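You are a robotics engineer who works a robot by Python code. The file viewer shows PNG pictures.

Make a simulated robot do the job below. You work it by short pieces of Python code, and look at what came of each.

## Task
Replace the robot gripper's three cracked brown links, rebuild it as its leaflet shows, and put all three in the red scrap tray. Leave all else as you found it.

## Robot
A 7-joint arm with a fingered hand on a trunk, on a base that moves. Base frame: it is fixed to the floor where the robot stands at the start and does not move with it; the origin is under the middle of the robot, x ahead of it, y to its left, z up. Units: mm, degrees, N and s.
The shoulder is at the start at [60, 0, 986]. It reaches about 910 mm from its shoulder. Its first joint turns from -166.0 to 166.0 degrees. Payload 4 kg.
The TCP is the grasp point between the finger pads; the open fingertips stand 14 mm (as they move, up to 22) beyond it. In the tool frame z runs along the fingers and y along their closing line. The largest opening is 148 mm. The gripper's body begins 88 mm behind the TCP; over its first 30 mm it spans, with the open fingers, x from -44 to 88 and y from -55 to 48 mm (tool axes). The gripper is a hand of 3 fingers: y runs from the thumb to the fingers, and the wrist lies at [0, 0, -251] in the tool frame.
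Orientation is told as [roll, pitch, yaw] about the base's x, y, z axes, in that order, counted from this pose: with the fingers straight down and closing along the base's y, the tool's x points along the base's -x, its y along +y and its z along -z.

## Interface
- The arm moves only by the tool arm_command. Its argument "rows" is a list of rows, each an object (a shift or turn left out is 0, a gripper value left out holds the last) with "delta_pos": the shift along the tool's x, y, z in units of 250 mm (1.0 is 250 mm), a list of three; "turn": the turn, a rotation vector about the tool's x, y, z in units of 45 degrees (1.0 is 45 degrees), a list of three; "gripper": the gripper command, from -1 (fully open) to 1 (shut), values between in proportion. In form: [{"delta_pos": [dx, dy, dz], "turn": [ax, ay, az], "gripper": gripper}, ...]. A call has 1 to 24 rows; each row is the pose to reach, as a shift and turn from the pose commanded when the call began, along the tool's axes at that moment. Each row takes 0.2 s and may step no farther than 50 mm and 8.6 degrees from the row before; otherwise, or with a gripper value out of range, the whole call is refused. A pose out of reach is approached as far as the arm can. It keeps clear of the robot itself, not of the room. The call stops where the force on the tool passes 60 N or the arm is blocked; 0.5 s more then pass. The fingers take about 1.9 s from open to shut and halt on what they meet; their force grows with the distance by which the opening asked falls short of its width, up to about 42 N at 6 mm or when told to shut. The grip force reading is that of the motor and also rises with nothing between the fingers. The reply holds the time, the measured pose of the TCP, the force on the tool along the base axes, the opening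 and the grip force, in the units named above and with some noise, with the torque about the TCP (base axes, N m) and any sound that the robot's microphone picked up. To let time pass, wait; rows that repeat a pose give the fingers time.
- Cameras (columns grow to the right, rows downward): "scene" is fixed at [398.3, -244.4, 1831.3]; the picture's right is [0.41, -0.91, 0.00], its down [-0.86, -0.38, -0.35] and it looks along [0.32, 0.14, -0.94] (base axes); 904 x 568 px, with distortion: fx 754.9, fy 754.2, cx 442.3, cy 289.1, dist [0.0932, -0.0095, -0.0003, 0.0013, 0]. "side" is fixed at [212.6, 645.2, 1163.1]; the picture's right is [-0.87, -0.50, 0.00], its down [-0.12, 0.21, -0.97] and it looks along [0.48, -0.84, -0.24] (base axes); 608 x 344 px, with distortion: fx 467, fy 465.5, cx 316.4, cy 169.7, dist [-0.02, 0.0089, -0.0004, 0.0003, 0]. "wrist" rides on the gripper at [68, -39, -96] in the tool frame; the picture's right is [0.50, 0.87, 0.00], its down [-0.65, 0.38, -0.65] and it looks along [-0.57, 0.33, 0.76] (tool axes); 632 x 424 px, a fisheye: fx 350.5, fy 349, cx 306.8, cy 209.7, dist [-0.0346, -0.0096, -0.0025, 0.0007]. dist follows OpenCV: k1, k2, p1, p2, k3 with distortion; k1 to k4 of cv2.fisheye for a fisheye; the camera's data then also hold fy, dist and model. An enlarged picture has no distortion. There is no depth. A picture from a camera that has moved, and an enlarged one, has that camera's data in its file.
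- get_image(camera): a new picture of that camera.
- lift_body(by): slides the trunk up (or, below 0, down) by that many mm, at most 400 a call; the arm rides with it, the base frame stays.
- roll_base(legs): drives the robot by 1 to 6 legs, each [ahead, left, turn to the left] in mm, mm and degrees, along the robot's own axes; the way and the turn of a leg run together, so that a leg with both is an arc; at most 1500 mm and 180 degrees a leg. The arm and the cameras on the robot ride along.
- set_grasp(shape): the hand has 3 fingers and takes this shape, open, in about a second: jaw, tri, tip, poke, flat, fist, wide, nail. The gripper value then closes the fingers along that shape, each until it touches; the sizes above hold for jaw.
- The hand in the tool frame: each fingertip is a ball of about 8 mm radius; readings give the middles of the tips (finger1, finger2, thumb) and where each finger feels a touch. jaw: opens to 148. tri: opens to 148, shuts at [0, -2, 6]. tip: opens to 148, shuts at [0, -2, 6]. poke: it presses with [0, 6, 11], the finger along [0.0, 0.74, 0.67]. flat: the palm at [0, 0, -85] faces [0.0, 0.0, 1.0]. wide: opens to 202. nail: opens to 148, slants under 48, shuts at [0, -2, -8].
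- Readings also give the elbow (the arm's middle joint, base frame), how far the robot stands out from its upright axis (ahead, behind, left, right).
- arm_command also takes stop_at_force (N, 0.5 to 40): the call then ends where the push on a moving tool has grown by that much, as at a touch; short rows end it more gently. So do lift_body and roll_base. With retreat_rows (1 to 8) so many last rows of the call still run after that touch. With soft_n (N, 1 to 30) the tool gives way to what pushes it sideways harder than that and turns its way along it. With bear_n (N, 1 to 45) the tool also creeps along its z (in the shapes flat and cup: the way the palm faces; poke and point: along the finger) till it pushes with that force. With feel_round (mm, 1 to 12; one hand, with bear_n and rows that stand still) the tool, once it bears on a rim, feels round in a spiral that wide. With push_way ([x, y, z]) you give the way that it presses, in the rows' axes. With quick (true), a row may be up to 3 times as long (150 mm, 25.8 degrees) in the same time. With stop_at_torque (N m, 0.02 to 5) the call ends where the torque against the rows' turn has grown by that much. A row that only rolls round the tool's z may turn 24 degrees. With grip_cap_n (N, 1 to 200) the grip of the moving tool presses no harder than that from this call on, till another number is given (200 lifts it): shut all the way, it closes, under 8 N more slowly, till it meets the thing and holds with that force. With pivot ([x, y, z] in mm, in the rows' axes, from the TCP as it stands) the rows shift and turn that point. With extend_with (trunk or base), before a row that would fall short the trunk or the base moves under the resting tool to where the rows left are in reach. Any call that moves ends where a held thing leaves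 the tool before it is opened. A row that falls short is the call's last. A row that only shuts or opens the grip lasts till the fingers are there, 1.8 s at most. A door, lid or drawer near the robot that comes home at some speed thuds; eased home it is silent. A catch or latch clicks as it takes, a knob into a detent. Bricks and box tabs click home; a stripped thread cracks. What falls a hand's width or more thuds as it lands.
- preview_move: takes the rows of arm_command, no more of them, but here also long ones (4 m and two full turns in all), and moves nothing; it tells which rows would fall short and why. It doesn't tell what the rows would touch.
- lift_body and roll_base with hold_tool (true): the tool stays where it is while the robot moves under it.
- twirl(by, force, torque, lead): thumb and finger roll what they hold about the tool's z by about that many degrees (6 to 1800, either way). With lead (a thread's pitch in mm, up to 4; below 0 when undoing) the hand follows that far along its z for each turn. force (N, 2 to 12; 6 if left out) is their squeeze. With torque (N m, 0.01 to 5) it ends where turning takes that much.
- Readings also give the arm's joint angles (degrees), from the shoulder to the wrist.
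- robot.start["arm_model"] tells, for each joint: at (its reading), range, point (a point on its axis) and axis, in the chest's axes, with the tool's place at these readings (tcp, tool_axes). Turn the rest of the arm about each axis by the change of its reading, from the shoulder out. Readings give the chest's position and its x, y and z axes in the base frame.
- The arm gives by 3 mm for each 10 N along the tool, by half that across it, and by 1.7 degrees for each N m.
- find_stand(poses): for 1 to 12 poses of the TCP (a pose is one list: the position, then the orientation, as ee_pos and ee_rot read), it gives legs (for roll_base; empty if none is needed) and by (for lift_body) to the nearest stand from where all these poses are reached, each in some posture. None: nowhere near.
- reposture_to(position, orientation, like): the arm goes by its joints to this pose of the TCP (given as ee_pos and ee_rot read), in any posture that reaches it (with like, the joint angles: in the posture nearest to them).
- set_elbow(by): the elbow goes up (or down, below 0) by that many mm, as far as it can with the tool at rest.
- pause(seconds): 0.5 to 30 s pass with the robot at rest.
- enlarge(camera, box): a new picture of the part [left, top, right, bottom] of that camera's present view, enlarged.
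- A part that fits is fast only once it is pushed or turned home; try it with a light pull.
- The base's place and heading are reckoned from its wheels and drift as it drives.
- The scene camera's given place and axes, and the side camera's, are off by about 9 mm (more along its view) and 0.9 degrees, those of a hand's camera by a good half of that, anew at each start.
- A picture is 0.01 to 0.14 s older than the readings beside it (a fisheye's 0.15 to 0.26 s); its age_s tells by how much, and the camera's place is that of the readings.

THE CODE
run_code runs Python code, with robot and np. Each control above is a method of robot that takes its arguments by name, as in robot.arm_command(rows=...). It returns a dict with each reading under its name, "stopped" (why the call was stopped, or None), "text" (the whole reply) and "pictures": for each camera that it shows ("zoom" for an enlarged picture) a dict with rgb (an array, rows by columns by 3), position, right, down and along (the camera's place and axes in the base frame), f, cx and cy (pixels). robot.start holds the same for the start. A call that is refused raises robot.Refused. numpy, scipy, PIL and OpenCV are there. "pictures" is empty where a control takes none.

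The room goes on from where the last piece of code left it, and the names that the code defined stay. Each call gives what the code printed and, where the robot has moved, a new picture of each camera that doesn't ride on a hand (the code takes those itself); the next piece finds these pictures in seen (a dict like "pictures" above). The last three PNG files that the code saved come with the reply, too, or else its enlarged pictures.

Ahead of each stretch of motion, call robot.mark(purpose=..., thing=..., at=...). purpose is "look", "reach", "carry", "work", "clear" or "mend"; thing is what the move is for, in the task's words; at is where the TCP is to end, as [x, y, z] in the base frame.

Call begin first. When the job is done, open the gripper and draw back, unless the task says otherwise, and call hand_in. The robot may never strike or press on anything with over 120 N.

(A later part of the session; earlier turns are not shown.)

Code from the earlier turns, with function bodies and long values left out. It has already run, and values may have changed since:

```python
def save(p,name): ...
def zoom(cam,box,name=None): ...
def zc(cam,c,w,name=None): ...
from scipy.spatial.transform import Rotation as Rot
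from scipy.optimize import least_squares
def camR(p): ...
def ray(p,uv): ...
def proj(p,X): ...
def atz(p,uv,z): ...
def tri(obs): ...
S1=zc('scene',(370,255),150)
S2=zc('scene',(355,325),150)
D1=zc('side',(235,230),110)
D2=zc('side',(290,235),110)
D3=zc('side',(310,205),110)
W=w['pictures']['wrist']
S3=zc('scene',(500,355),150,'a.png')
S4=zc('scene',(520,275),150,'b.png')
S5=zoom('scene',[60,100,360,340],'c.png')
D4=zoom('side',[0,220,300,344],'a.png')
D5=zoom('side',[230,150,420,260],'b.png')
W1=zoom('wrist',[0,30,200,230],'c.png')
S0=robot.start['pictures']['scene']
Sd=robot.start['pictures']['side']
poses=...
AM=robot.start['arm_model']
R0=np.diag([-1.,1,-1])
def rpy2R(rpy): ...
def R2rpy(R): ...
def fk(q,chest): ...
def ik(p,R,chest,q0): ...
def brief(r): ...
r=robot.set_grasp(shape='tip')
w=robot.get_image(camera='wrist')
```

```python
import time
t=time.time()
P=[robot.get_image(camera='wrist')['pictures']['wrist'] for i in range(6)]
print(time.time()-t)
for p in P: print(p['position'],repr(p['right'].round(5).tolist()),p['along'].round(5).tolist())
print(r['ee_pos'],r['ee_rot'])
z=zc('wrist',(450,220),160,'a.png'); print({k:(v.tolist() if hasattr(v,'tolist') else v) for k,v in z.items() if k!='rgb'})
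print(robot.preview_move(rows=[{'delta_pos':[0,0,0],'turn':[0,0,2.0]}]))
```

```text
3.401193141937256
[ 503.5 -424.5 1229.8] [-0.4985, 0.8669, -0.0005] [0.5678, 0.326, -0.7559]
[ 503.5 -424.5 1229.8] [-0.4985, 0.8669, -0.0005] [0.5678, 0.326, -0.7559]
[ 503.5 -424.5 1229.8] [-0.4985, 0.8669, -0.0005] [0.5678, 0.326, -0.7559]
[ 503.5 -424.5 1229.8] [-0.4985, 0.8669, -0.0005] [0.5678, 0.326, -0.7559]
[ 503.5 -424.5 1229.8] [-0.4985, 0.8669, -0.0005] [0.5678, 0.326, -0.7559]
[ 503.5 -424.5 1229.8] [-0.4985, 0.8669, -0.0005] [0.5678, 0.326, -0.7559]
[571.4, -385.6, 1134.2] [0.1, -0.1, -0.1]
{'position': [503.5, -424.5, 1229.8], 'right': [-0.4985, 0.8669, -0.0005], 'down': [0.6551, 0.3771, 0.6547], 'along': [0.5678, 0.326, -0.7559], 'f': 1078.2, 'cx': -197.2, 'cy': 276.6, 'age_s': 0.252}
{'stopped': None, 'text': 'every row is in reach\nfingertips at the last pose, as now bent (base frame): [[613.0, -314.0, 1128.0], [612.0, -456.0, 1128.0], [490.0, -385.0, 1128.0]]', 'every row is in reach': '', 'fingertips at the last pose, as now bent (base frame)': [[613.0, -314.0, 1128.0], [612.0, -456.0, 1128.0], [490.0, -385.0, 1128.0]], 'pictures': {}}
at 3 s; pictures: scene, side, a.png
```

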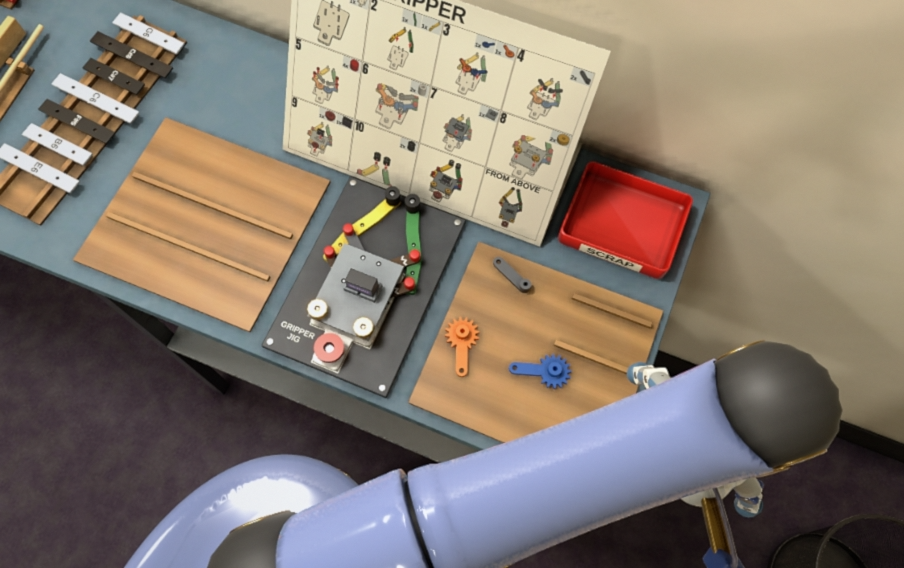

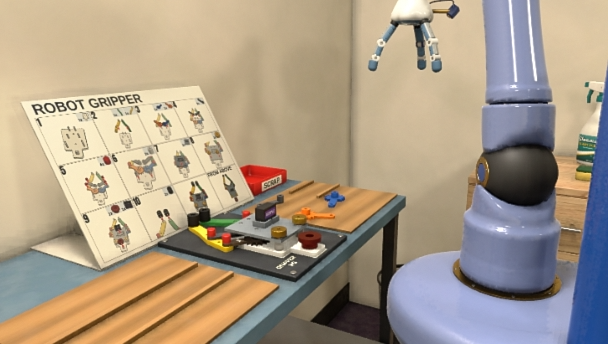

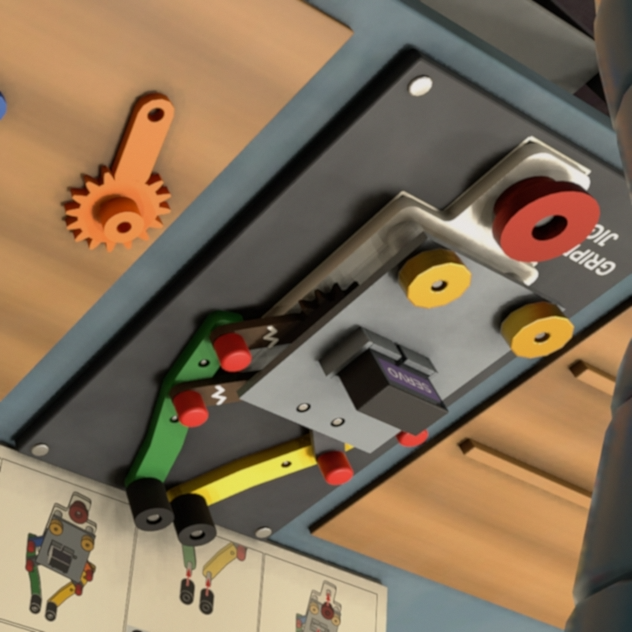

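```python
Wb=z
class St: pass
C=St(); C.p=np.array([572.0,-385.2,1133.9]); C.rpy=np.array([0.1,-0.1,-0.1]); C.g=-1.0; C.last=r; LOG=[]
def gv(w): return float(np.clip(1-2*w/148.,-1,1))
def mkrows(poses):
    R=rpy2R(C.rpy); rows=[]
    for p,rpy,g in poses:
        row={'delta_pos':(R.T@(np.array(p)-C.p)/250).tolist(),'turn':(np.degrees(Rot.from_matrix(R.T@rpy2R(rpy)).as_rotvec())/45).tolist()}
        if g is not None: row['gripper']=float(g)
        rows.append(row)
    return rows
def meas_rpy(r):
    e=np.array(r['ee_rot'],float); e[2]+=360*round((C.rpy[2]-e[2])/360); return e
def run(poses,show=True,**kw):
    r=robot.arm_command(rows=mkrows(poses),**kw); C.last=r
    old=C.rpy.copy()
    C.p=np.array(poses[-1][0],float); C.rpy=np.array(poses[-1][1],float)
    for _,_,g in poses:
        if g is not None: C.g=g
    lost=bool(r['stopped']) or 'bear_n' in kw or 'soft_n' in kw
    res=np.array(r['ee_pos'])-C.p; rres=meas_rpy(r)-C.rpy
    if lost:
        C.p=np.array(r['ee_pos'],float)
        if 'soft_n' in kw or np.abs(rres).max()>1.0: C.rpy=meas_rpy(r)
    LOG.append(dict(cmd=C.p.copy(),rpy=C.rpy.copy(),res=res,rres=rres,lost=lost,r={k:v for k,v in r.items() if k!='pictures'}))
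    if show:
        print('t',r['time_s'],'pos',r['ee_pos'],'rot',r['ee_rot'],'res',res,rres,'F',r['wrist_force'],'M',r['moment'],'w',r['gripper_width'],'gf',r['gripper_force'],'stop',r['stopped'])
        ex={k:v for k,v in r.items() if k not in ('stopped','text','time_s','ee_pos','ee_rot','wrist_force','moment','gripper_width','gripper_force','shape','elbow','trunk travel left (down, up)','robot x, y, heading','stands out','chest position','chest axes','pictures')}
        print('   ',ex)
    return r
def plan(wps,blend=25,vmax=42,wmax=8.0):
    """wps: dicts p, yaw/rpy, w (opening) or g, v (mm a row on the way to it)"""
    pts=[np.r_[C.p,C.rpy,C.g]];vs=[]
    for w in wps:
        q=pts[-1].copy(); q[:3]=w['p']
        if 'yaw' in w: q[3:6]=[0,0,w['yaw']]
        if 'rpy' in w: q[3:6]=w['rpy']
        if 'w' in w: q[6]=gv(w['w'])
        if 'g' in w: q[6]=w['g']
        pts.append(q);vs.append(w.get('v',vmax))
    dense=[];dv=[];cur=pts[0]
    for i in range(1,len(pts)):
        a,b=pts[i-1],pts[i];L=np.linalg.norm(b[:3]-a[:3])
        if i<len(pts)-1:
            c=pts[i+1];L2=np.linalg.norm(c[:3]-b[:3]);bl=wps[i-1].get('b',blend)
            e=b+(a-b)*min(bl/max(L,1e-6),0.5);f=b+(c-b)*min(bl/max(L2,1e-6),0.5)
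            for t in np.linspace(0,1,100,endpoint=False): dense.append(cur+(e-cur)*t);dv.append(vs[i-1])
            for t in np.linspace(0,1,100,endpoint=False): dense.append((1-t)**2*e+2*t*(1-t)*b+t*t*f);dv.append(vs[i-1]*(1-t)+vs[i]*t)
            cur=f
        else:
            for t in np.linspace(0,1,101): dense.append(cur+(b-cur)*t);dv.append(vs[i-1])
    D=np.array(dense);dv=np.array(dv)
    dp=np.linalg.norm(np.diff(D[:,:3],axis=0),axis=1);da=np.linalg.norm(np.diff(D[:,3:6],axis=0),axis=1);dg=np.abs(np.diff(D[:,6]))
    s=np.r_[0,np.cumsum(np.maximum.reduce([dp/dv[1:],da/wmax,dg/0.2])+1e-9)]
    S=s[-1];ramp=min(1.5,max(S/2,0.3));n=max(1,int(np.ceil(S+ramp)));v=S/(n-ramp) if n>ramp else S
    out=[]
    for k in range(1,n+1):
        u=S if k==n else (0.5*v*k*k/ramp if k<ramp else (S-0.5*v*(n-k)**2/ramp if k>n-ramp else v*(k-ramp/2)))
        q=np.array([np.interp(u,s,D[:,j]) for j in range(7)])
        out.append((q[:3],q[3:6],q[6] if abs(D[:,6]-C.g).max()>1e-6 else None))
    return out
def go(wps,**kw):
    pk={k:kw.pop(k) for k in ('blend','vmax','wmax') if k in kw}
    ps=plan(wps,**pk)
    while ps:
        r=run(ps[:24],**kw); ps=ps[24:]
        if r['stopped']: break
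    return r
PICS={}
def shot(name,cam,c=None,w=None,f=None,box=None):
    if box is not None: p=zoom(cam,box)
    elif c is None: p=robot.get_image(camera=cam)['pictures'][cam]
    else: p=zc(cam,c,w)
    p=dict(p);p['cam']=cam;p['st']=len(LOG);p['ee']=(np.array(C.last['ee_pos']),np.array(C.last['ee_rot']));p['cmd']=(C.p.copy(),C.rpy.copy());PICS[name]=p
    if f: save(p,f)
    return p
shot('w0','wrist',(450,220),160); shot('w0b','wrist',(365,185),160)
robot.mark(purpose='reach',thing='right thumb nut',at=[631,-25,880])
r=go([dict(p=[625,-35,985],yaw=-30,w=60)])
shot('w1','wrist',f='a.png')
```

```text
t 5.8 pos [624.2, -36.5, 984.5] rot [0.0, 0.1, -30.0] res [-0.8 -1.5 -0.5] [0.  0.1 0. ] F [0.0, -0.5, 0.4] M [0.02, -0.02, -0.02] w 56.5 gf 0.0 stop None
    {'fingertips': [[30.7, 17.2, 6.0], [-30.7, 17.8, 6.4], [0.5, -35.7, 5.8]], 'joint angles': [32.8, -4.2, 39.8, 115.4, 3.0, 67.9, -54.3], "joints allow a turn about the tool's z of": [290.0, -120.0]}
at 6 s; pictures: scene, side, a.png
```

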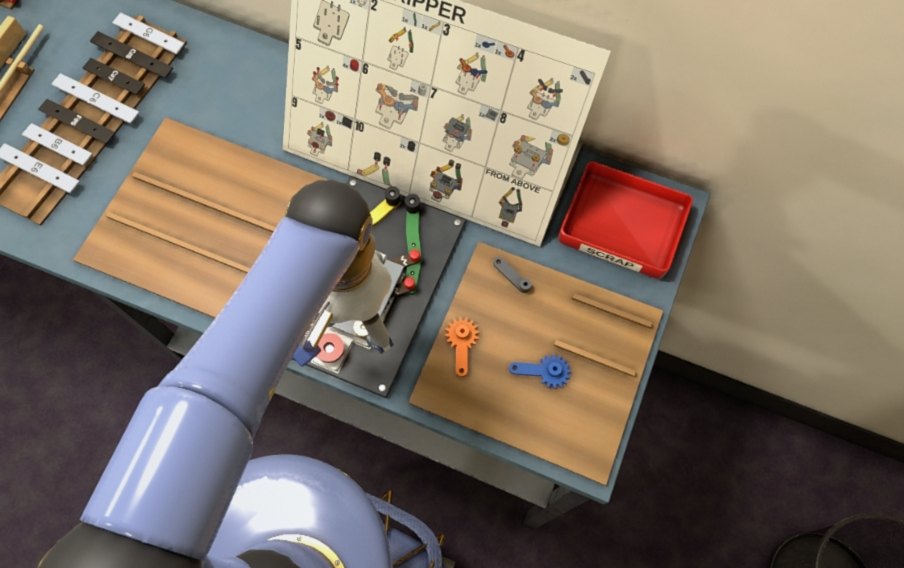

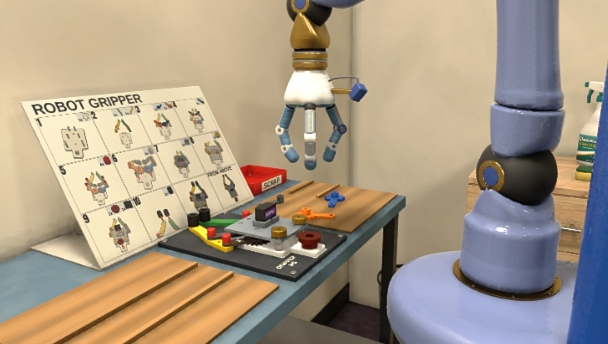

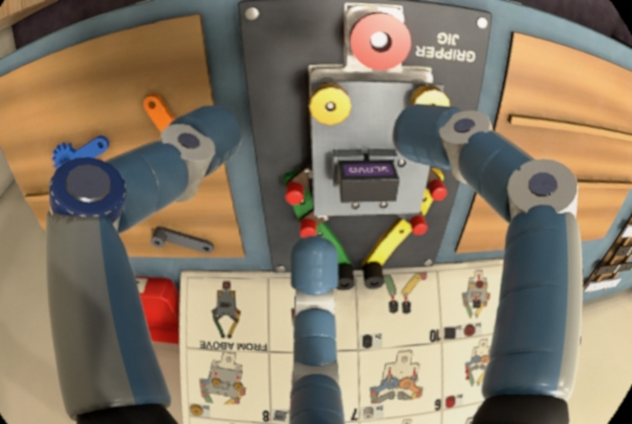

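```python
shot('w1a','wrist',box=[280,0,500,220],f='a.png'); shot('w1b','wrist',box=[270,130,470,330],f='b.png')
shot('d1','side',(312,143),110,f='c.png')
```

```text
at 6 s; pictures: a.png, b.png, c.png
```

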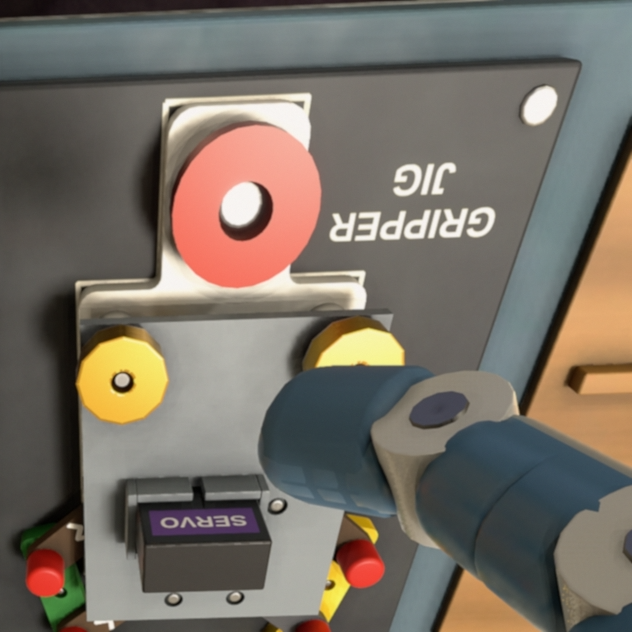

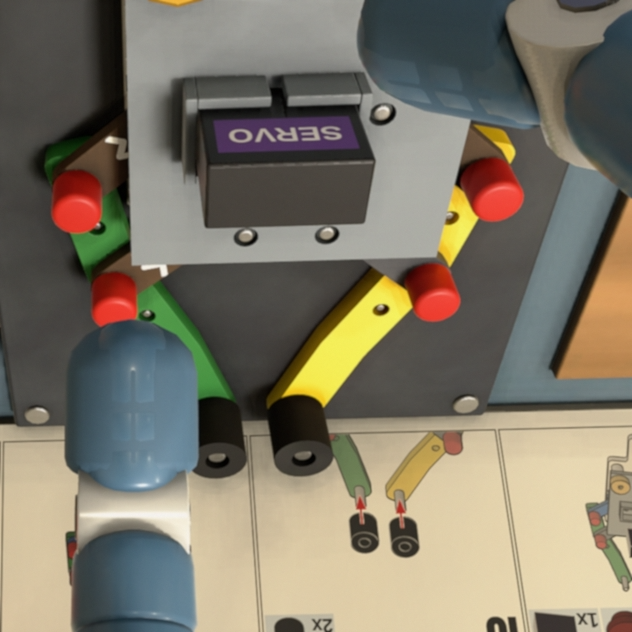

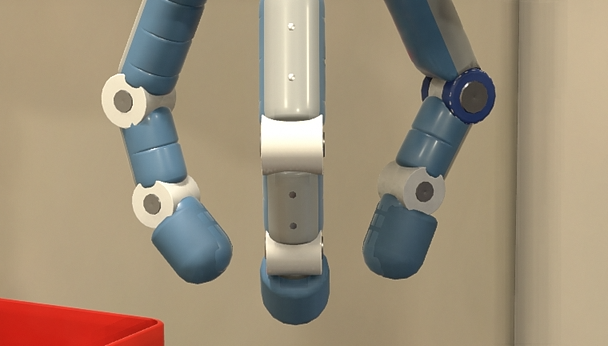

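```python
for n,p,c in [('S1',S1,'scene'),('S2',S2,'scene'),('S3',S3,'scene'),('S4',S4,'scene'),('S5',S5,'scene'),('D1',D1,'side'),('D2',D2,'side'),('D3',D3,'side'),('D4',D4,'side'),('D5',D5,'side')]:
    PICS[n]=dict(p,cam=c)
shot('S6','scene',(415,215),150,f='a.png');shot('S7','scene',(385,375),150,f='b.png');shot('D6','side',(205,228),101,f='c.png')
```

```text
at 6 s; pictures: a.png, b.png, c.png
```

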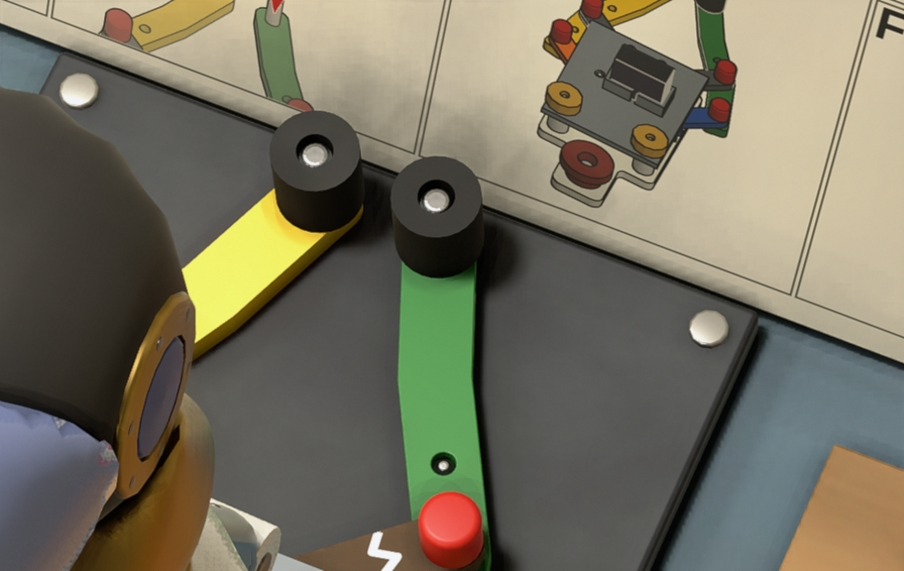

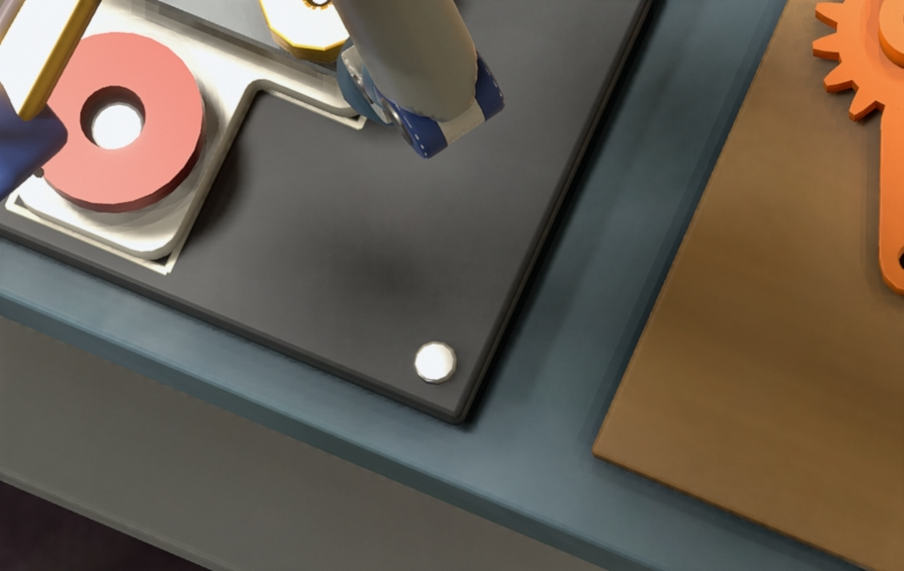

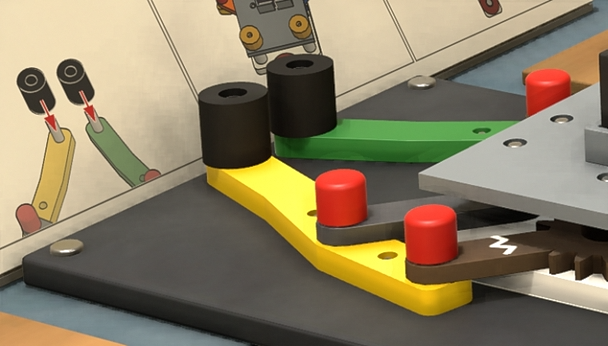

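```python
save(PICS['w0b'],'a.png');shot('D7','side',(305,260),101,f='b.png');shot('w1c','wrist',box=[40,80,240,280],f='c.png')
```

```text
at 6 s; pictures: a.png, b.png, c.png
```

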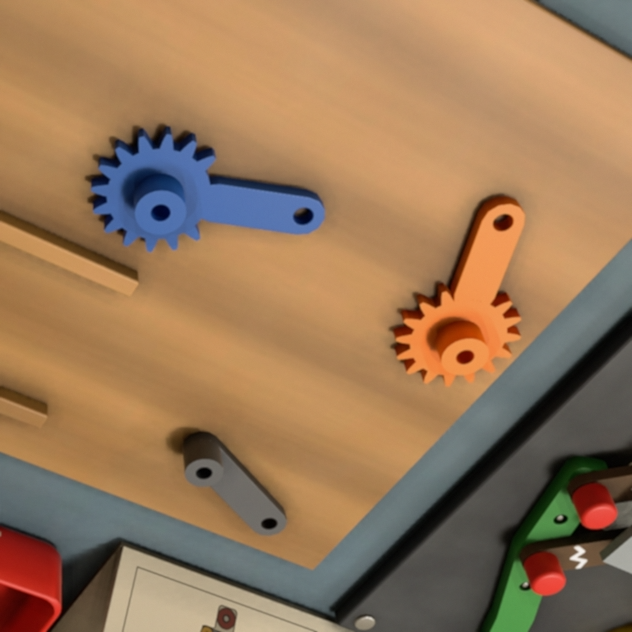

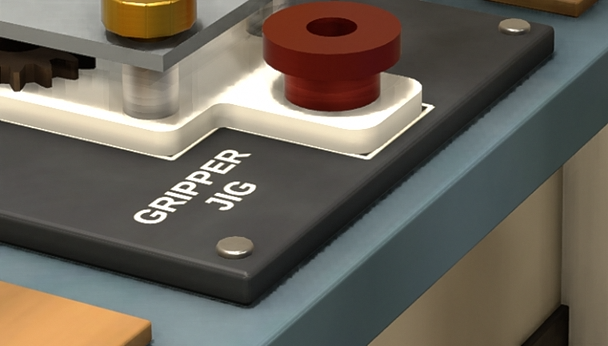

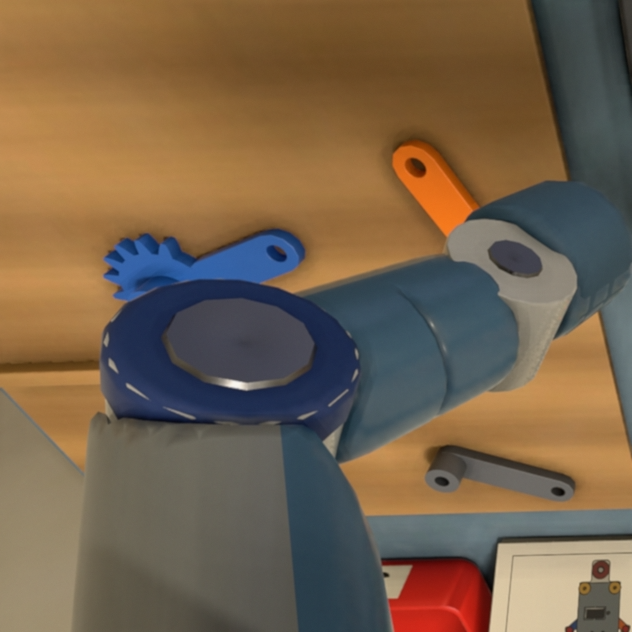

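```python
OBS=[]
def ob(pic,**kw):
    for k,v in kw.items():
        OBS[:]=[o for o in OBS if not(o[0]==pic and o[1]==k)]
        OBS.append((pic,k,np.array(v[:2],float),v[2] if len(v)>2 else 1.2))
ob('S1',capYr=(205,257,2),capYf=(320,123,2),capGf=(722,279,2),capGr=(689,447,2),holeL=(408,300),holeR=(502,337),holeG=(291,440),pFL=(296,214),pFR=(654,353))
ob('S2',nutL=(223,181),nutR=(499,293),flange=(293,418),pRL=(162,230),holeG=(379,17))
ob('S3',orHub=(225,139),orHole=(221,378),blHub=(783,364),blHole=(541,361))
ob('S4',grHub=(486,339),grHole=(323,204))
ob('S5',mLfr=(729,190),mLrr=(541,548))
ob('S6',rFL=(79,90),rFR=(709,328),tipY=(314,151),tipG=(436,197))
ob('S7',rRR=(435,362))
ob('D1',capYr=(257,200,2),capYf=(173,167,2),capGf=(366,71,2),holeL=(335,134),holeR=(379,112),holeG=(422,166),pFL=(246,165))
ob('D2',nutL=(242,138),nutR=(354,69),flange=(413,177),pRL=(254,205),rRR=(583,175))
ob('D3',orHub=(281,193),orHole=(421,229),blHub=(440,101),blHole=(423,168),grHub=(139,119))
ob('D4',mLfr=(313,146),mLrr=(566,214))
ob('D6',rFL=(66,246),rFR=(421,81),tipY=(233,93),tipG=(300,64))
ob('D7',rRL=(234,245),rRR=(514,25))
ob('w0',nutR=(437,284),nutL=(541,336),flange=(549,224),holeR=(304,407),holeL=(337,421),rRR=(420,85),rFR=(40,450),rFL=(264,533),orHub=(124,227),orHole=(156,114),pFR=(242,398),pFL=(370,451),tipG=(153,517),tipY=(196,533))
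ob('w0b',blHub=(160,212),blHole=(303,216),orHub=(465,356),orHole=(503,222),grHub=(204,473),grHole=(269,523))
ob('w1a',nutR=(122,381),flange=(246,211),holeG=(278,506),rRL=(539,105),pRL=(391,323,2))
ob('w1b',holeR=(246,236),holeL=(327,234),holeG=(383,112),pFR=(132,263),pFL=(437,258),rFR=(37,415),rFL=(466,404),tipG=(219,458),tipY=(303,457))
ob('w1c',orHole=(415,167),blHole=(276,254),grHub=(442,481),grHole=(559,491))
# fingertips: (picture, tool point, uv, sigma px)
TIPS=[]
ft=np.array(C.last['fingertips'])
TIPS+=[('d1',ft[1],(203,252),3),('d1',ft[0],(295,291),3),('d1',ft[2],(392,249),3),('w1b',ft[1],(132,386),8),('w1a',ft[0],(328,436),8)]
PICS['w0']['st']=PICS['w0b']['st']=0
# nominal hand-eye
p=PICS['w1'];Rt=rpy2R(p['ee'][1]);HE_R=camR(p)@Rt;HE_t=Rt.T@(p['position']-p['ee'][0]);print(HE_R,HE_t)
CAL=dict(scene=np.zeros(6),side=np.zeros(6),wrist=np.zeros(6));STC={};PT={}
def rv(x): return Rot.from_rotvec(np.radians(x)).as_matrix()
def toolpose(p,stc=None):
    s=(STC if stc is None else stc).get(p['st'],np.zeros(6))
    return p['ee'][0]+s[:3],rv(s[3:])@rpy2R(p['ee'][1])
def cam(p,cal=None,stc=None):
    if isinstance(p,str): p=PICS[p]
    cal=cal or CAL;c=cal[p['cam']];q={k:v for k,v in p.items() if k!='rgb'}
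    if p['cam']=='wrist':
        tp,tR=toolpose(p,stc);R=HE_R@rv(c[3:]).T@tR.T;pos=tp+tR@(HE_t+c[:3])
    else:
        R=camR(p)@rv(c[3:]).T;pos=np.array(p['position'])+c[:3]
    q['position']=pos;q['right'],q['down'],q['along']=R;return q
SAMEZ=[]
def ba(verbose=True):
    names=sorted({o[1] for o in OBS});names=[n for n in names if len({(PICS[o[0]]['cam'],PICS[o[0]].get('st') if PICS[o[0]]['cam']=='wrist' else 0) for o in OBS if o[1]==n})>1]
    obs=[o for o in OBS if o[1] in names]
    sts=sorted({PICS[o[0]]['st'] for o in obs if PICS[o[0]]['cam']=='wrist'}|{PICS[t[0]]['st'] for t in TIPS})
    X0=[PT[n] if n in PT else tri([(cam(o[0]),o[2]) for o in obs if o[1]==n])[0] for n in names]
    x0=np.r_[CAL['scene'],CAL['side'],CAL['wrist'],np.ravel([STC.get(s,np.zeros(6)) for s in sts]),np.ravel(X0)]
    bypic={}
    for o in obs: bypic.setdefault(o[0],[]).append(o)
    def un(x):
        cal=dict(scene=x[:6],side=x[6:12],wrist=x[12:18]);stc={s:x[18+6*i:24+6*i] for i,s in enumerate(sts)}
        return cal,stc,dict(zip(names,x[18+6*len(sts):].reshape(-1,3)))
    def f(x,det=False):
        cal,stc,pt=un(x);res=[];dd=[]
        for pic,oo in bypic.items():
            c=cam(pic,cal,stc);e=np.atleast_2d(proj(c,[pt[o[1]] for o in oo]))-np.array([o[2] for o in oo])
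            res.append((e/np.array([o[3] for o in oo])[:,None]).ravel());dd+=[(pic,o[1],ee) for o,ee in zip(oo,e)]
        for pic,tp,uv,s in TIPS:
            a,b=toolpose(PICS[pic],stc);e=proj(cam(pic,cal,stc),a+b@tp)-uv;res.append(e/s);dd.append((pic,'tip',e))
        for k,s1,s2 in [('scene',10,0.9),('side',10,0.9),('wrist',4,0.5)]: res.append(cal[k]/np.r_[[s1]*3,[s2]*3])
        for s in sts: res.append(stc[s]/np.r_[[0.5]*3,[0.08]*3])
        for grp,s in SAMEZ:
            zz=np.array([pt[n][2] for n in grp if n in pt]);res.append((zz-zz.mean())/s)
        return dd if det else np.concatenate(res)
    s=least_squares(f,x0,loss='soft_l1',f_scale=2.0,x_scale='jac',max_nfev=30)
    cal,stc,pt=un(s.x);CAL.update(cal);STC.update(stc);PT.update(pt)
    cov=np.linalg.inv(s.jac.T@s.jac);sd=np.sqrt(np.diag(cov))
    if verbose:
        print('rms',np.sqrt(np.mean(s.fun**2)));
        for i,k in enumerate(cal): print(k,cal[k],'sd',sd[6*i:6*i+6])
        for k in stc: print('st',k,stc[k])
        for i,n in enumerate(names): print(n,pt[n],'sd',sd[18+6*len(sts)+3*i:][:3])
        print([(a,b,e.round(1).tolist()) for a,b,e in f(s.x,True) if np.abs(e).max()>2.5])
SAMEZ[:]=[(['rFL','rFR','rRL','rRR'],0.2),(['holeL','holeR','holeG','pFL','pFR','pRL'],0.3),(['orHub','blHub','grHub'],0.2),(['orHole','blHole','grHole'],0.2),(['mLfr','mLrr'],0.3)]
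ba()
```

```text
[[ 0.5   0.87 -0.  ]
 [-0.66  0.38 -0.65]
 [-0.57  0.33  0.76]] [ 69.57 -40.19 -96.58]
rms 0.7011719356222269
scene [-0.02 -6.65  3.74  0.11 -0.68  0.49] sd [4.01 4.19 3.15 0.23 0.23 0.17]
side [ 5.88 -2.72 -3.8   0.23  0.06  0.24] sd [2.75 3.72 1.9  0.12 0.08 0.18]
wrist [-8.26 -1.75  3.35 -0.28 -0.16 -0.15] sd [1.41 0.89 1.02 0.12 0.13 0.16]
st 0 [-0.06 -0.08 -0.26 -0.03  0.06  0.01]
st 1 [ 0.05  0.1   0.26  0.   -0.09 -0.01]
blHole [ 686.72 -230.96  830.29] sd [1.19 1.09 0.94]
blHub [ 705.33 -280.8   842.1 ] sd [1.26 1.06 0.95]
capGf [773.5  -39.37 855.02] sd [1.11 1.28 1.16]
capYf [769.91  64.57 854.82] sd [1.15 1.46 1.14]
capYr [727.58  73.06 855.08] sd [1.13 1.48 1.13]
flange [600.79   6.82 856.  ] sd [1.09 1.4  0.95]
grHole [ 822.6  -148.79  830.25] sd [1.13 1.13 0.95]
grHub [ 802.12 -197.99  842.06] sd [1.14 1.08 0.95]
holeG [693.84  32.55 858.89] sd [1.02 1.35 0.94]
holeL [736.48  23.76 858.85] sd [1.02 1.32 0.94]
holeR [737.18  -0.18 858.88] sd [1.01 1.28 0.94]
mLfr [841.04 136.16 822.93] sd [1.47 1.74 1.25]
mLrr [583.18 125.63 822.87] sd [1.34 1.83 1.24]
nutL [639.66  42.12 873.14] sd [1.06 1.42 0.94]
nutR [642.02 -25.78 873.1 ] sd [1.04 1.29 0.94]
orHole [ 652.66 -166.55  830.28] sd [1.13 1.14 0.93]
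orHub [ 701.35 -145.45  842.14] sd [1.07 1.13 0.93]
pFL [745.13  57.91 858.73] sd [1.05 1.4  0.96]
pFR [748.17 -33.82 858.89] sd [1.03 1.22 0.96]
pRL [627.5   53.67 858.59] sd [1.09 1.47 0.94]
rFL [849.86 100.82 829.65] sd [1.19 1.52 0.97]
rFR [855.87 -69.21 829.66] sd [1.13 1.22 0.96]
rRL [580.02  90.96 829.72] sd [1.18 1.65 0.96]
rRR [585.76 -78.75 829.71] sd [1.14 1.31 0.93]
tipG [847.24  -0.33 857.66] sd [1.09 1.3  1.02]
tipY [846.2   31.52 857.75] sd [1.11 1.35 1.01]
[('w0', 'pFR', [-2.8, -1.2]), ('w1a', 'pRL', [1.2, -9.4]), ('w1b', 'pFL', [-1.3, -2.5]), ('w1b', 'tip', [11.2, -26.3]), ('w1a', 'tip', [-24.3, 19.2])]
at 6 s; pictures: none, as the robot has not moved
```

```python
HE_t=np.array([68.,-39,-96])
def pic_tool(p):
    R=camR(p).T@HE_R
    U,_,Vt=np.linalg.svd(R);R=U@Vt
    return np.array(p['position'])-R@HE_t,R2rpy(R)
U,_,Vt=np.linalg.svd(np.array([[0.5,0.866,0],[-0.6545,0.378,-0.6545],[-0.567,0.3273,0.756]]));HE_R=U@Vt
def fixee(p):
    if p['cam']=='wrist':
        a,b=pic_tool(p);p['ee_pic']=(a,b)
for k in ['w0','w1']: print(pic_tool(PICS[k]),PICS[k]['ee'],PICS[k]['cmd'])
print(pic_tool(W))
r=go([dict(p=[641,-26,915],yaw=-90,w=50)],vmax=20)
p=shot('w2','wrist',f='a.png');print(pic_tool(p))
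shot('w2a','wrist',box=[215,20,415,220],f='b.png');shot('d2','side',(297,197),120,f='c.png')
```

```text
(array([ 571.6 , -385.66, 1133.81]), array([-0.02, -0.02, -0.1 ])) (array([ 571.4, -385.6, 1134.2]), array([ 0.1, -0.1, -0.1])) (array([ 572. , -385.2, 1133.9]), array([ 0.1, -0.1, -0.1]))
(array([622.13, -36.67, 984.99]), array([  0.03,   0.2 , -30.04])) (array([624.2, -36.5, 984.5]), array([  0. ,   0.1, -30. ])) (array([625., -35., 985.]), array([  0.,   0., -30.]))
(array([ 335.1 , -299.53, 1134.04]), array([-0.11,  0.07, -0.04]))
t 8.2 pos [639.1, -25.6, 914.0] rot [0.1, 0.0, -89.9] res [-1.9  0.4 -1. ] [0.1 0.  0.1] F [-0.3, -0.9, -0.1] M [0.02, -0.01, 0.0] w 50.9 gf 0.2 stop None
    {'fingertips': [[29.0, 16.9, 5.8], [-29.3, 16.9, 5.5], [0.4, -33.6, 5.7]], 'joint angles': [33.2, 6.0, 46.0, 120.6, -5.4, 55.3, 15.6], "joints allow a turn about the tool's z of": [160.0, -250.0]}
(array([638.74, -25.06, 914.87]), array([  0.11,   0.01, -89.95]))
at 8 s; pictures: scene, side, a.png, b.png, c.png
```

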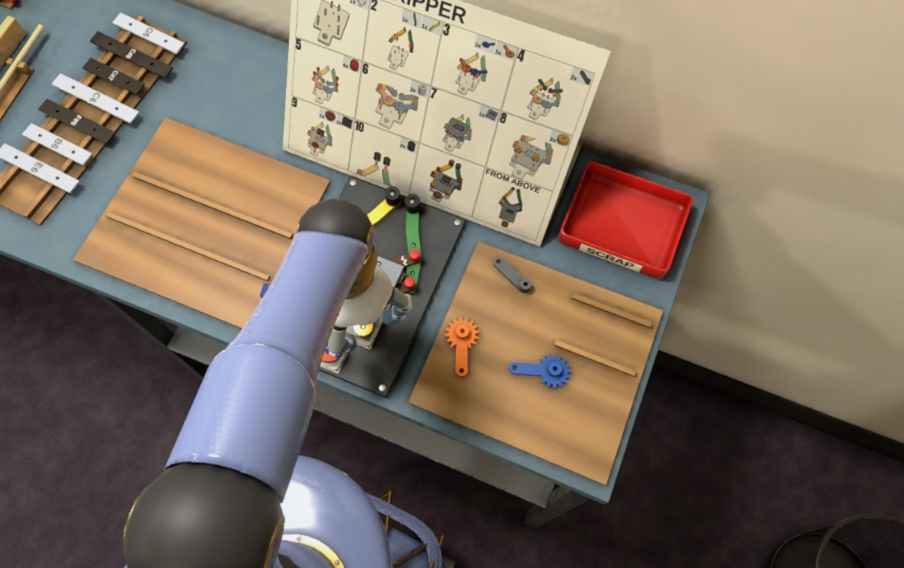

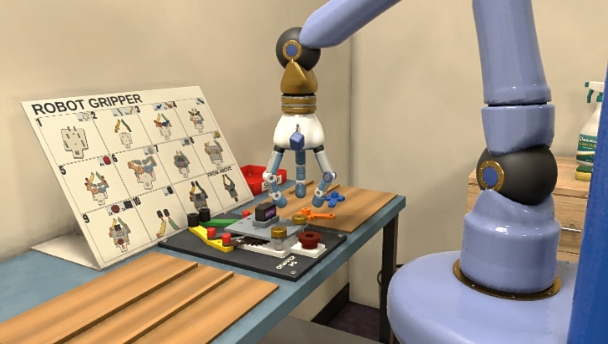

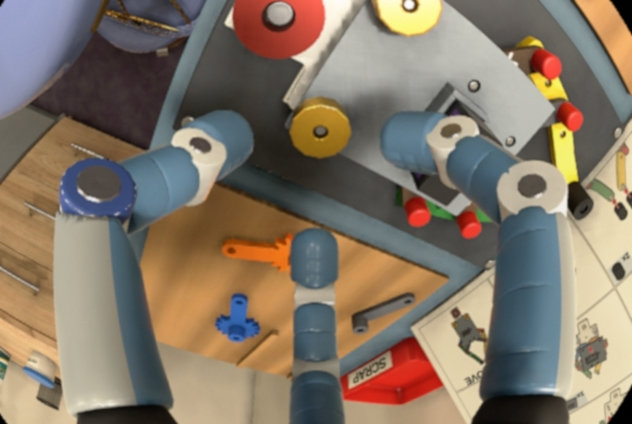

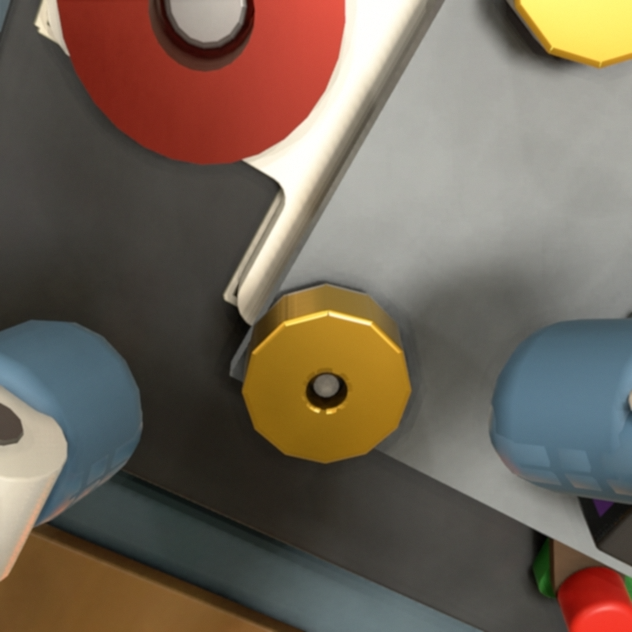

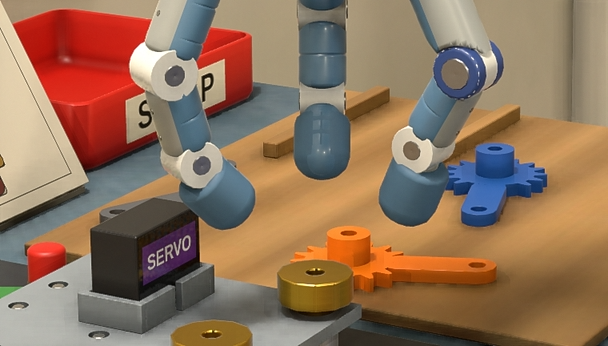

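```python
shot('w2b','wrist',box=[370,0,590,220],f='a.png');shot('w2c','wrist',box=[50,80,250,280],f='b.png');shot('w2d','wrist',box=[215,190,445,400],f='c.png')
```

```text
at 8 s; pictures: a.png, b.png, c.png
```

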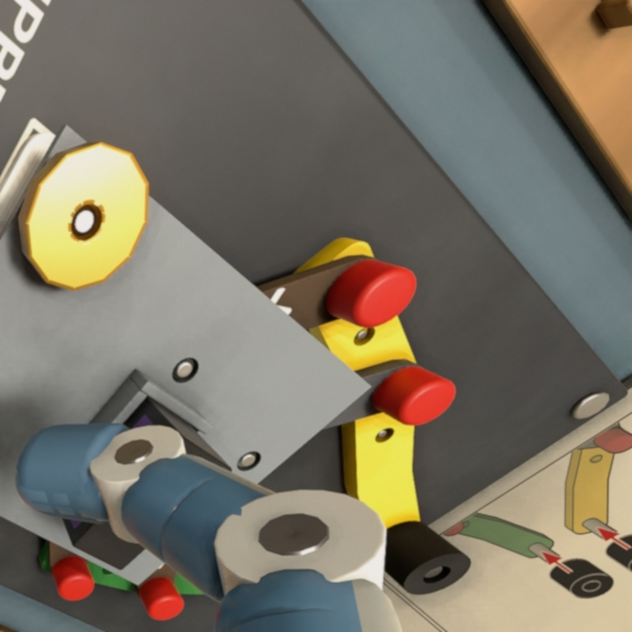

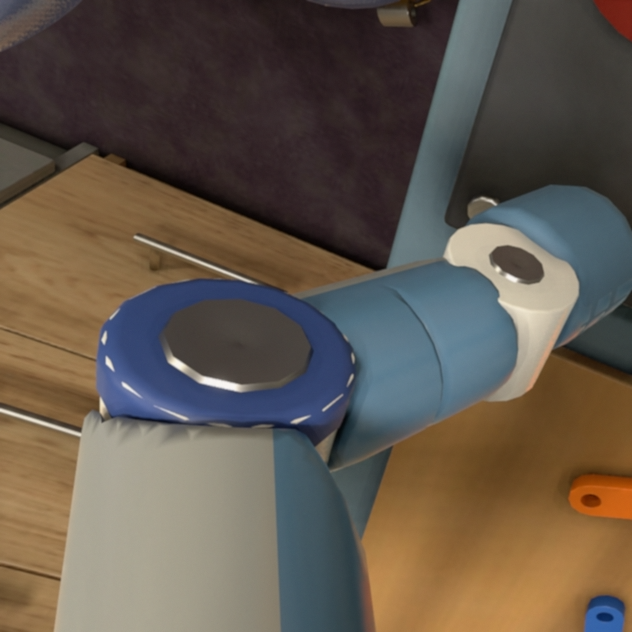

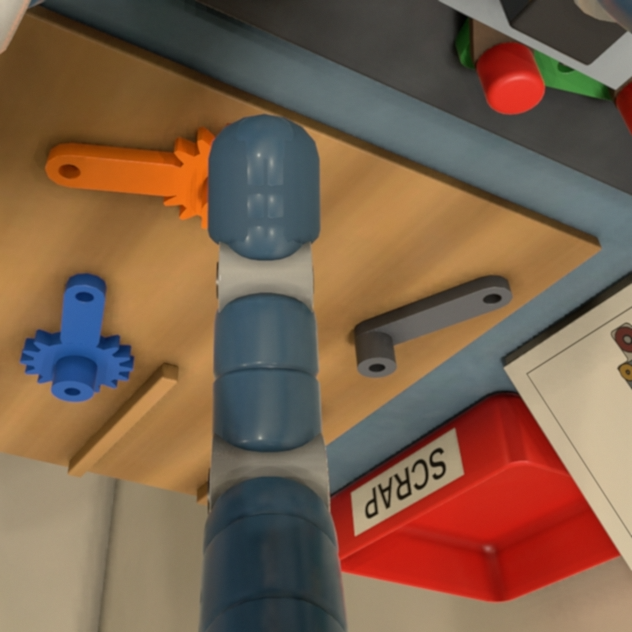

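```python
ob('w2a',nutR=(327,390,1.5))
ob('w2b',nutL=(86,221,1.5),holeG=(185,369),holeL=(249,461),pFL=(371,387),pRL=(66,124),rFL=(590,405),tipY=(435,573))
ob('w2d',orHole=(69,171),blHole=(85,296),blHub=(73,391),grHub=(377,368),grHole=(492,298))
OBS[:]=[o for o in OBS if not(o[0]=='w1a' and o[1]=='pRL')]
DISC=[('d1','a_d',150,-1,(152,204),1.7),('d1','a_d',-90,1,(425,191),1.7),('d1','a_m',150,-1,(123,102),1.7),('d1','a_m',-90,1,(473,97),2.5),
('w1c','a_d',-90,1,(515,258),4),('w1c','a_m',-90,1,(239,342),12),('w1a','a_d',30,-1,(439,409),4),
('d2','b_d',30,-1,(202,164),1.7),('d2','b_m',30,-1,(175,77),1.7),('d2','b_d',-90,1,(411,151),1.7),('d2','b_m',-90,1,(454,73),2.5),
('w2b','b_d',30,-1,(133,451),4),('w2b','b_m',30,-1,(294,535),6),('w2c','b_d',-90,1,(516,263),4),('w2c','b_m',-90,1,(237,342),12)]
DP={'a_d':np.array([48,-14,10.]),'a_m':np.array([58,-45,11.]),'b_d':np.array([45,-14,10.]),'b_m':np.array([58,-45,11.])}
TIPS[:]=[t for t in TIPS if t[0]=='d1']
ft=np.array(C.last['fingertips'])
TIPS+=[('d2',ft[0],(228,203),3),('d2',ft[1],(321,153),3),('d2',ft[2],(406,198),3)]
ST={}   # station -> prior pose
def station(p):
    s=p['st']
    if s not in ST:
        ps=[p['ee'][0]];rs=[p['ee'][1]]
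        for q in PICS.values():
            if q['cam']=='wrist' and q.get('st')==s:
                a,b=pic_tool(q);ps.append(a);rs.append(b);break
        R=Rot.from_matrix([rpy2R(x) for x in rs]).mean().as_matrix()
        ST[s]=(np.mean(ps,0),R)
    return ST[s]
def toolpose(p,stc=None):
    if isinstance(p,str): p=PICS[p]
    s=(STC if stc is None else stc).get(p['st'],np.zeros(6));a,R=station(p)
    return a+s[:3],rv(s[3:])@R
def ba(verbose=True,nfev=30):
    key=lambda o:(PICS[o[0]]['cam'],PICS[o[0]].get('st') if PICS[o[0]]['cam']=='wrist' else 0)
    names=sorted({o[1] for o in OBS});names=[n for n in names if len({key(o) for o in OBS if o[1]==n})>1]
    obs=[o for o in OBS if o[1] in names]
    sts=sorted({PICS[o[0]]['st'] for o in obs if PICS[o[0]]['cam']=='wrist'}|{PICS[t[0]]['st'] for t in TIPS+DISC})
    X0=[PT[n] if n in PT else tri([(cam(o[0]),o[2]) for o in obs if o[1]==n])[0] for n in names];dn=sorted(DP)
    x0=np.r_[CAL['scene'],CAL['side'],CAL['wrist'],np.ravel([STC.get(s,np.zeros(6)) for s in sts]),np.ravel(X0),np.ravel([DP[k] for k in dn])]
    bypic={}
    for o in obs: bypic.setdefault(o[0],[]).append(o)
    def un(x):
        cal=dict(scene=x[:6],side=x[6:12],wrist=x[12:18]);stc={s:x[18+6*i:24+6*i] for i,s in enumerate(sts)};y=x[18+6*len(sts):].reshape(-1,3)
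        return cal,stc,dict(zip(names,y)),dict(zip(dn,y[len(names):]))
    def f(x,det=False):
        cal,stc,pt,dp=un(x);res=[];dd=[];cc={}
        def gc(pic):
            if pic not in cc: cc[pic]=cam(pic,cal,stc)
            return cc[pic]
        for pic,oo in bypic.items():
            e=np.atleast_2d(proj(gc(pic),[pt[o[1]] for o in oo]))-np.array([o[2] for o in oo])
            res.append((e/np.array([o[3] for o in oo])[:,None]).ravel());dd+=[(pic,o[1],ee) for o,ee in zip(oo,e)]
        for pic,tp,uv,s in TIPS:
            a,b=toolpose(PICS[pic],stc);e=proj(gc(pic),a+b@tp)-uv;res.append(e/s);dd.append((pic,'tip',e))
        for pic,k,az,sg,uv,s in DISC:
            rr,zz,h=dp[k];c_,s_=np.cos(np.radians(az)),np.sin(np.radians(az));tp=np.array([rr*c_-sg*h*s_,rr*s_+sg*h*c_,zz])
            a,b=toolpose(PICS[pic],stc);e=proj(gc(pic),a+b@tp)-uv;res.append(e/s);dd.append((pic,k+str(az),e))
        res.append([(dp['a_d'][2]-dp['b_d'][2])/0.05,(dp['a_m'][2]-dp['b_m'][2])/0.05])
        for k,s1,s2 in [('scene',10,0.9),('side',10,0.9),('wrist',4,0.5)]: res.append(cal[k]/np.r_[[s1]*3,[s2]*3])
        for s in sts: res.append(stc[s]/np.r_[[0.7]*3,[0.07]*3])
        for grp,s in SAMEZ:
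            zz=np.array([pt[n][2] for n in grp if n in pt])
            if len(zz): res.append((zz-zz.mean())/s)
        return dd if det else np.concatenate(res)
    s=least_squares(f,x0,loss='soft_l1',f_scale=2.0,x_scale='jac',max_nfev=nfev)
    cal,stc,pt,dp=un(s.x);CAL.update(cal);STC.update(stc);PT.update(pt);DP.update(dp)
    cov=np.linalg.pinv(s.jac.T@s.jac);sd=np.sqrt(np.diag(cov))
    if verbose:
        print('rms',np.sqrt(np.mean(s.fun**2)));
        for i,k in enumerate(cal): print(k,cal[k],'sd',sd[6*i:6*i+6])
        for k in stc: print('st',k,stc[k])
        print(dp)
        print('; '.join('%s %s'%(n,pt[n]) for n in names))
        print([(a,b,e.round(1).tolist()) for a,b,e in f(s.x,True) if np.abs(e).max()>2.5])
ba();print(toolpose('w2a')[0],C.p)
```

```text
rms 1.4395787475522863
scene [-1.66 -4.44  4.29  0.01 -0.75  0.51] sd [3.54 3.63 2.86 0.19 0.2  0.18]
side [ 4.24 -5.39 -2.14  0.36 -0.07  0.32] sd [2.9  2.92 1.63 0.1  0.08 0.19]
wrist [-7.66 -3.22  1.54 -0.4  -0.13 -0.27] sd [0.58 0.45 0.76 0.09 0.1  0.17]
st 0 [-1.05 -0.05 -0.43  0.01  0.11 -0.02]
st 1 [-0.25  0.6   0.23  0.    0.02 -0.07]
st 2 [ 1.68 -0.48  0.18 -0.16  0.04  1.04]
{'a_d': array([ 48.26, -12.41,   5.63]), 'a_m': array([ 61.51, -42.72,   5.67]), 'b_d': array([ 44.21, -11.69,   5.63]), 'b_m': array([ 56.71, -41.2 ,   5.67])}
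blHole [ 686.18 -230.4   831.62]; blHub [ 704.77 -280.18  843.47]; capGf [772.44 -39.06 857.  ]; capYf [768.69  64.62 857.01]; capYr [726.42  73.07 857.21]; flange [600.     6.94 857.77]; grHole [ 821.85 -148.33  831.71]; grHub [ 801.4  -197.48  843.59]; holeG [692.8   32.59 860.96]; holeL [735.39  23.87 860.94]; holeR [736.1    0.01 860.93]; mLfr [839.79 136.04 825.14]; mLrr [582.26 125.41 825.04]; nutL [638.58  42.3  875.  ]; nutR [641.21 -25.39 874.54]; orHole [ 652.07 -166.07  831.64]; orHub [ 700.66 -144.98  843.62]; pFL [744.04  57.91 860.9 ]; pFR [747.1  -33.55 860.96]; pRL [626.34  53.81 860.6 ]; rFL [848.66 100.83 831.74]; rFR [854.81 -68.79 831.63]; rRL [579.2   90.91 831.68]; rRR [585.05 -78.43 831.53]; tipG [845.99  -0.07 859.77]; tipY [844.88  31.68 859.92]
[('w0', 'pFR', [-2.6, -1.0]), ('d1', 'tip', [-2.6, 4.1]), ('d1', 'tip', [1.8, 4.7]), ('d2', 'tip', [1.3, -7.0]), ('d2', 'tip', [-3.8, -2.3]), ('d2', 'tip', [-7.3, -3.5]), ('d1', 'a_d150', [4.3, -6.3]), ('d1', 'a_d-90', [10.9, 5.5]), ('d1', 'a_m150', [-3.4, -1.5]), ('w1c', 'a_d-90', [-6.2, -13.1]), ('w1c', 'a_m-90', [30.5, 1.3]), ('w1a', 'a_d30', [-6.9, 31.0]), ('d2', 'b_d30', [5.6, -7.7]), ('d2', 'b_m30', [-3.5, 0.0]), ('d2', 'b_d-90', [7.4, 3.4]), ('d2', 'b_m-90', [-2.9, 1.6]), ('w2b', 'b_d30', [-3.1, 18.5]), ('w2b', 'b_m30', [5.1, 3.1]), ('w2c', 'b_d-90', [-1.3, -12.1]), ('w2c', 'b_m-90', [62.2, 11.6])]
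[640.6  -25.81 914.61] [641. -26. 915.]
at 8 s; pictures: none, as the robot has not moved
```

```python
DISC0=list(DISC);TIPS0=list(TIPS)
DISC[:]=[];TIPS[:]=[]
STC.clear()
ba();print(toolpose('w2a')[0],C.p)
for a,b in [('w1c','d1'),]:
    pass
def tool_tri(obs):
    X,e=tri([(cam(p),uv) for p,uv in obs]);a,R=toolpose(obs[0][0]);x=R.T@(X-a);return x,np.hypot(*x[:2]),np.degrees(np.arctan2(x[1],x[0])),e
print(tool_tri([('w1c',(515,258)),('d1',(425,191))]),tool_tri([('w1c',(239,342)),('d1',(473,97))]))
print(tool_tri([('w2c',(516,263)),('d2',(411,151))]),tool_tri([('w2c',(237,342)),('d2',(454,73))]))
print(tool_tri([('w2b',(133,451)),('d2',(202,164))]),tool_tri([('w2b',(294,535)),('d2',(175,77))]))
```

```text
rms 1.0915632242302924
scene [-2.44 -2.07  6.56  0.   -0.78  0.45] sd [3.67 3.79 4.34 0.19 0.2  0.2 ]
side [ 5.05 -0.22 -1.77  0.25 -0.01  0.25] sd [3.45 3.62 3.86 0.1  0.08 0.21]
wrist [-5.23 -0.59  0.71 -0.32 -0.28 -0.2 ] sd [1.17 1.17 3.55 0.1  0.09 0.2 ]
st 0 [-0.12 -0.11 -0.2   0.01  0.09 -0.06]
st 1 [ 0.35  0.18 -0.12  0.03 -0.03 -0.09]
st 2 [-0.23 -0.06  0.31 -0.08  0.04  1.06]
{'a_d': array([ 57.28, 140.  ,   0.48]), 'a_m': array([-477.92,    5.71,    4.36]), 'b_d': array([174.92,  -6.54,   0.48]), 'b_m': array([227.8 ,  87.27,   4.36])}
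blHole [ 686.5  -228.47  832.33]; blHub [ 705.06 -278.34  844.23]; capGf [773.27 -36.79 857.33]; capYf [769.66  67.16 857.17]; capYr [727.3   75.67 857.39]; flange [600.46   9.46 858.11]; grHole [ 822.54 -146.37  832.4 ]; grHub [ 802.   -195.58  844.32]; holeG [693.51  35.11 861.23]; holeL [736.21  26.33 861.22]; holeR [736.88   2.42 861.22]; mLfr [840.98 138.68 825.19]; mLrr [582.87 128.23 825.1 ]; nutL [639.22  44.89 875.29]; nutR [641.72 -22.99 875.  ]; orHole [ 652.39 -163.99  832.32]; orHub [ 701.09 -142.9   844.32]; pFL [744.93  60.45 861.17]; pFR [747.89 -31.22 861.25]; pRL [626.94  56.45 860.89]; rFL [849.81 103.33 831.94]; rFR [855.85 -66.69 831.93]; rRL [579.77  93.49 831.91]; rRR [585.42 -76.15 831.88]; tipG [847.04   2.24 860.11]; tipY [845.99  34.06 860.2 ]
[('w0', 'pFR', [-2.8, -1.1])]
[638.69 -25.38 914.74] [641. -26. 915.]
(array([  6.49, -43.44, -15.1 ]), np.float64(43.9212555649573), np.float64(-81.50860623550903), [1.4, 1.4]) (array([  6.64, -60.59, -44.26]), np.float64(60.94809020741306), np.float64(-83.74591430528191), [0.85, 0.85])
(array([  7.97, -40.15, -13.72]), np.float64(40.93286662055239), np.float64(-78.77044388299035), [1.21, 1.21]) (array([ 10.32, -57.4 , -44.24]), np.float64(58.317730315636446), np.float64(-79.80684112839592), [1.25, 1.25])
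(array([45.83, 19.97, -9.69]), np.float64(49.98835930468665), np.float64(23.54492120939466), [0.62, 0.62]) (array([ 54.09,  25.02, -41.75]), np.float64(59.600133301323055), np.float64(24.820086065216618), [0.09, 0.09])
at 8 s; pictures: none, as the robot has not moved
```

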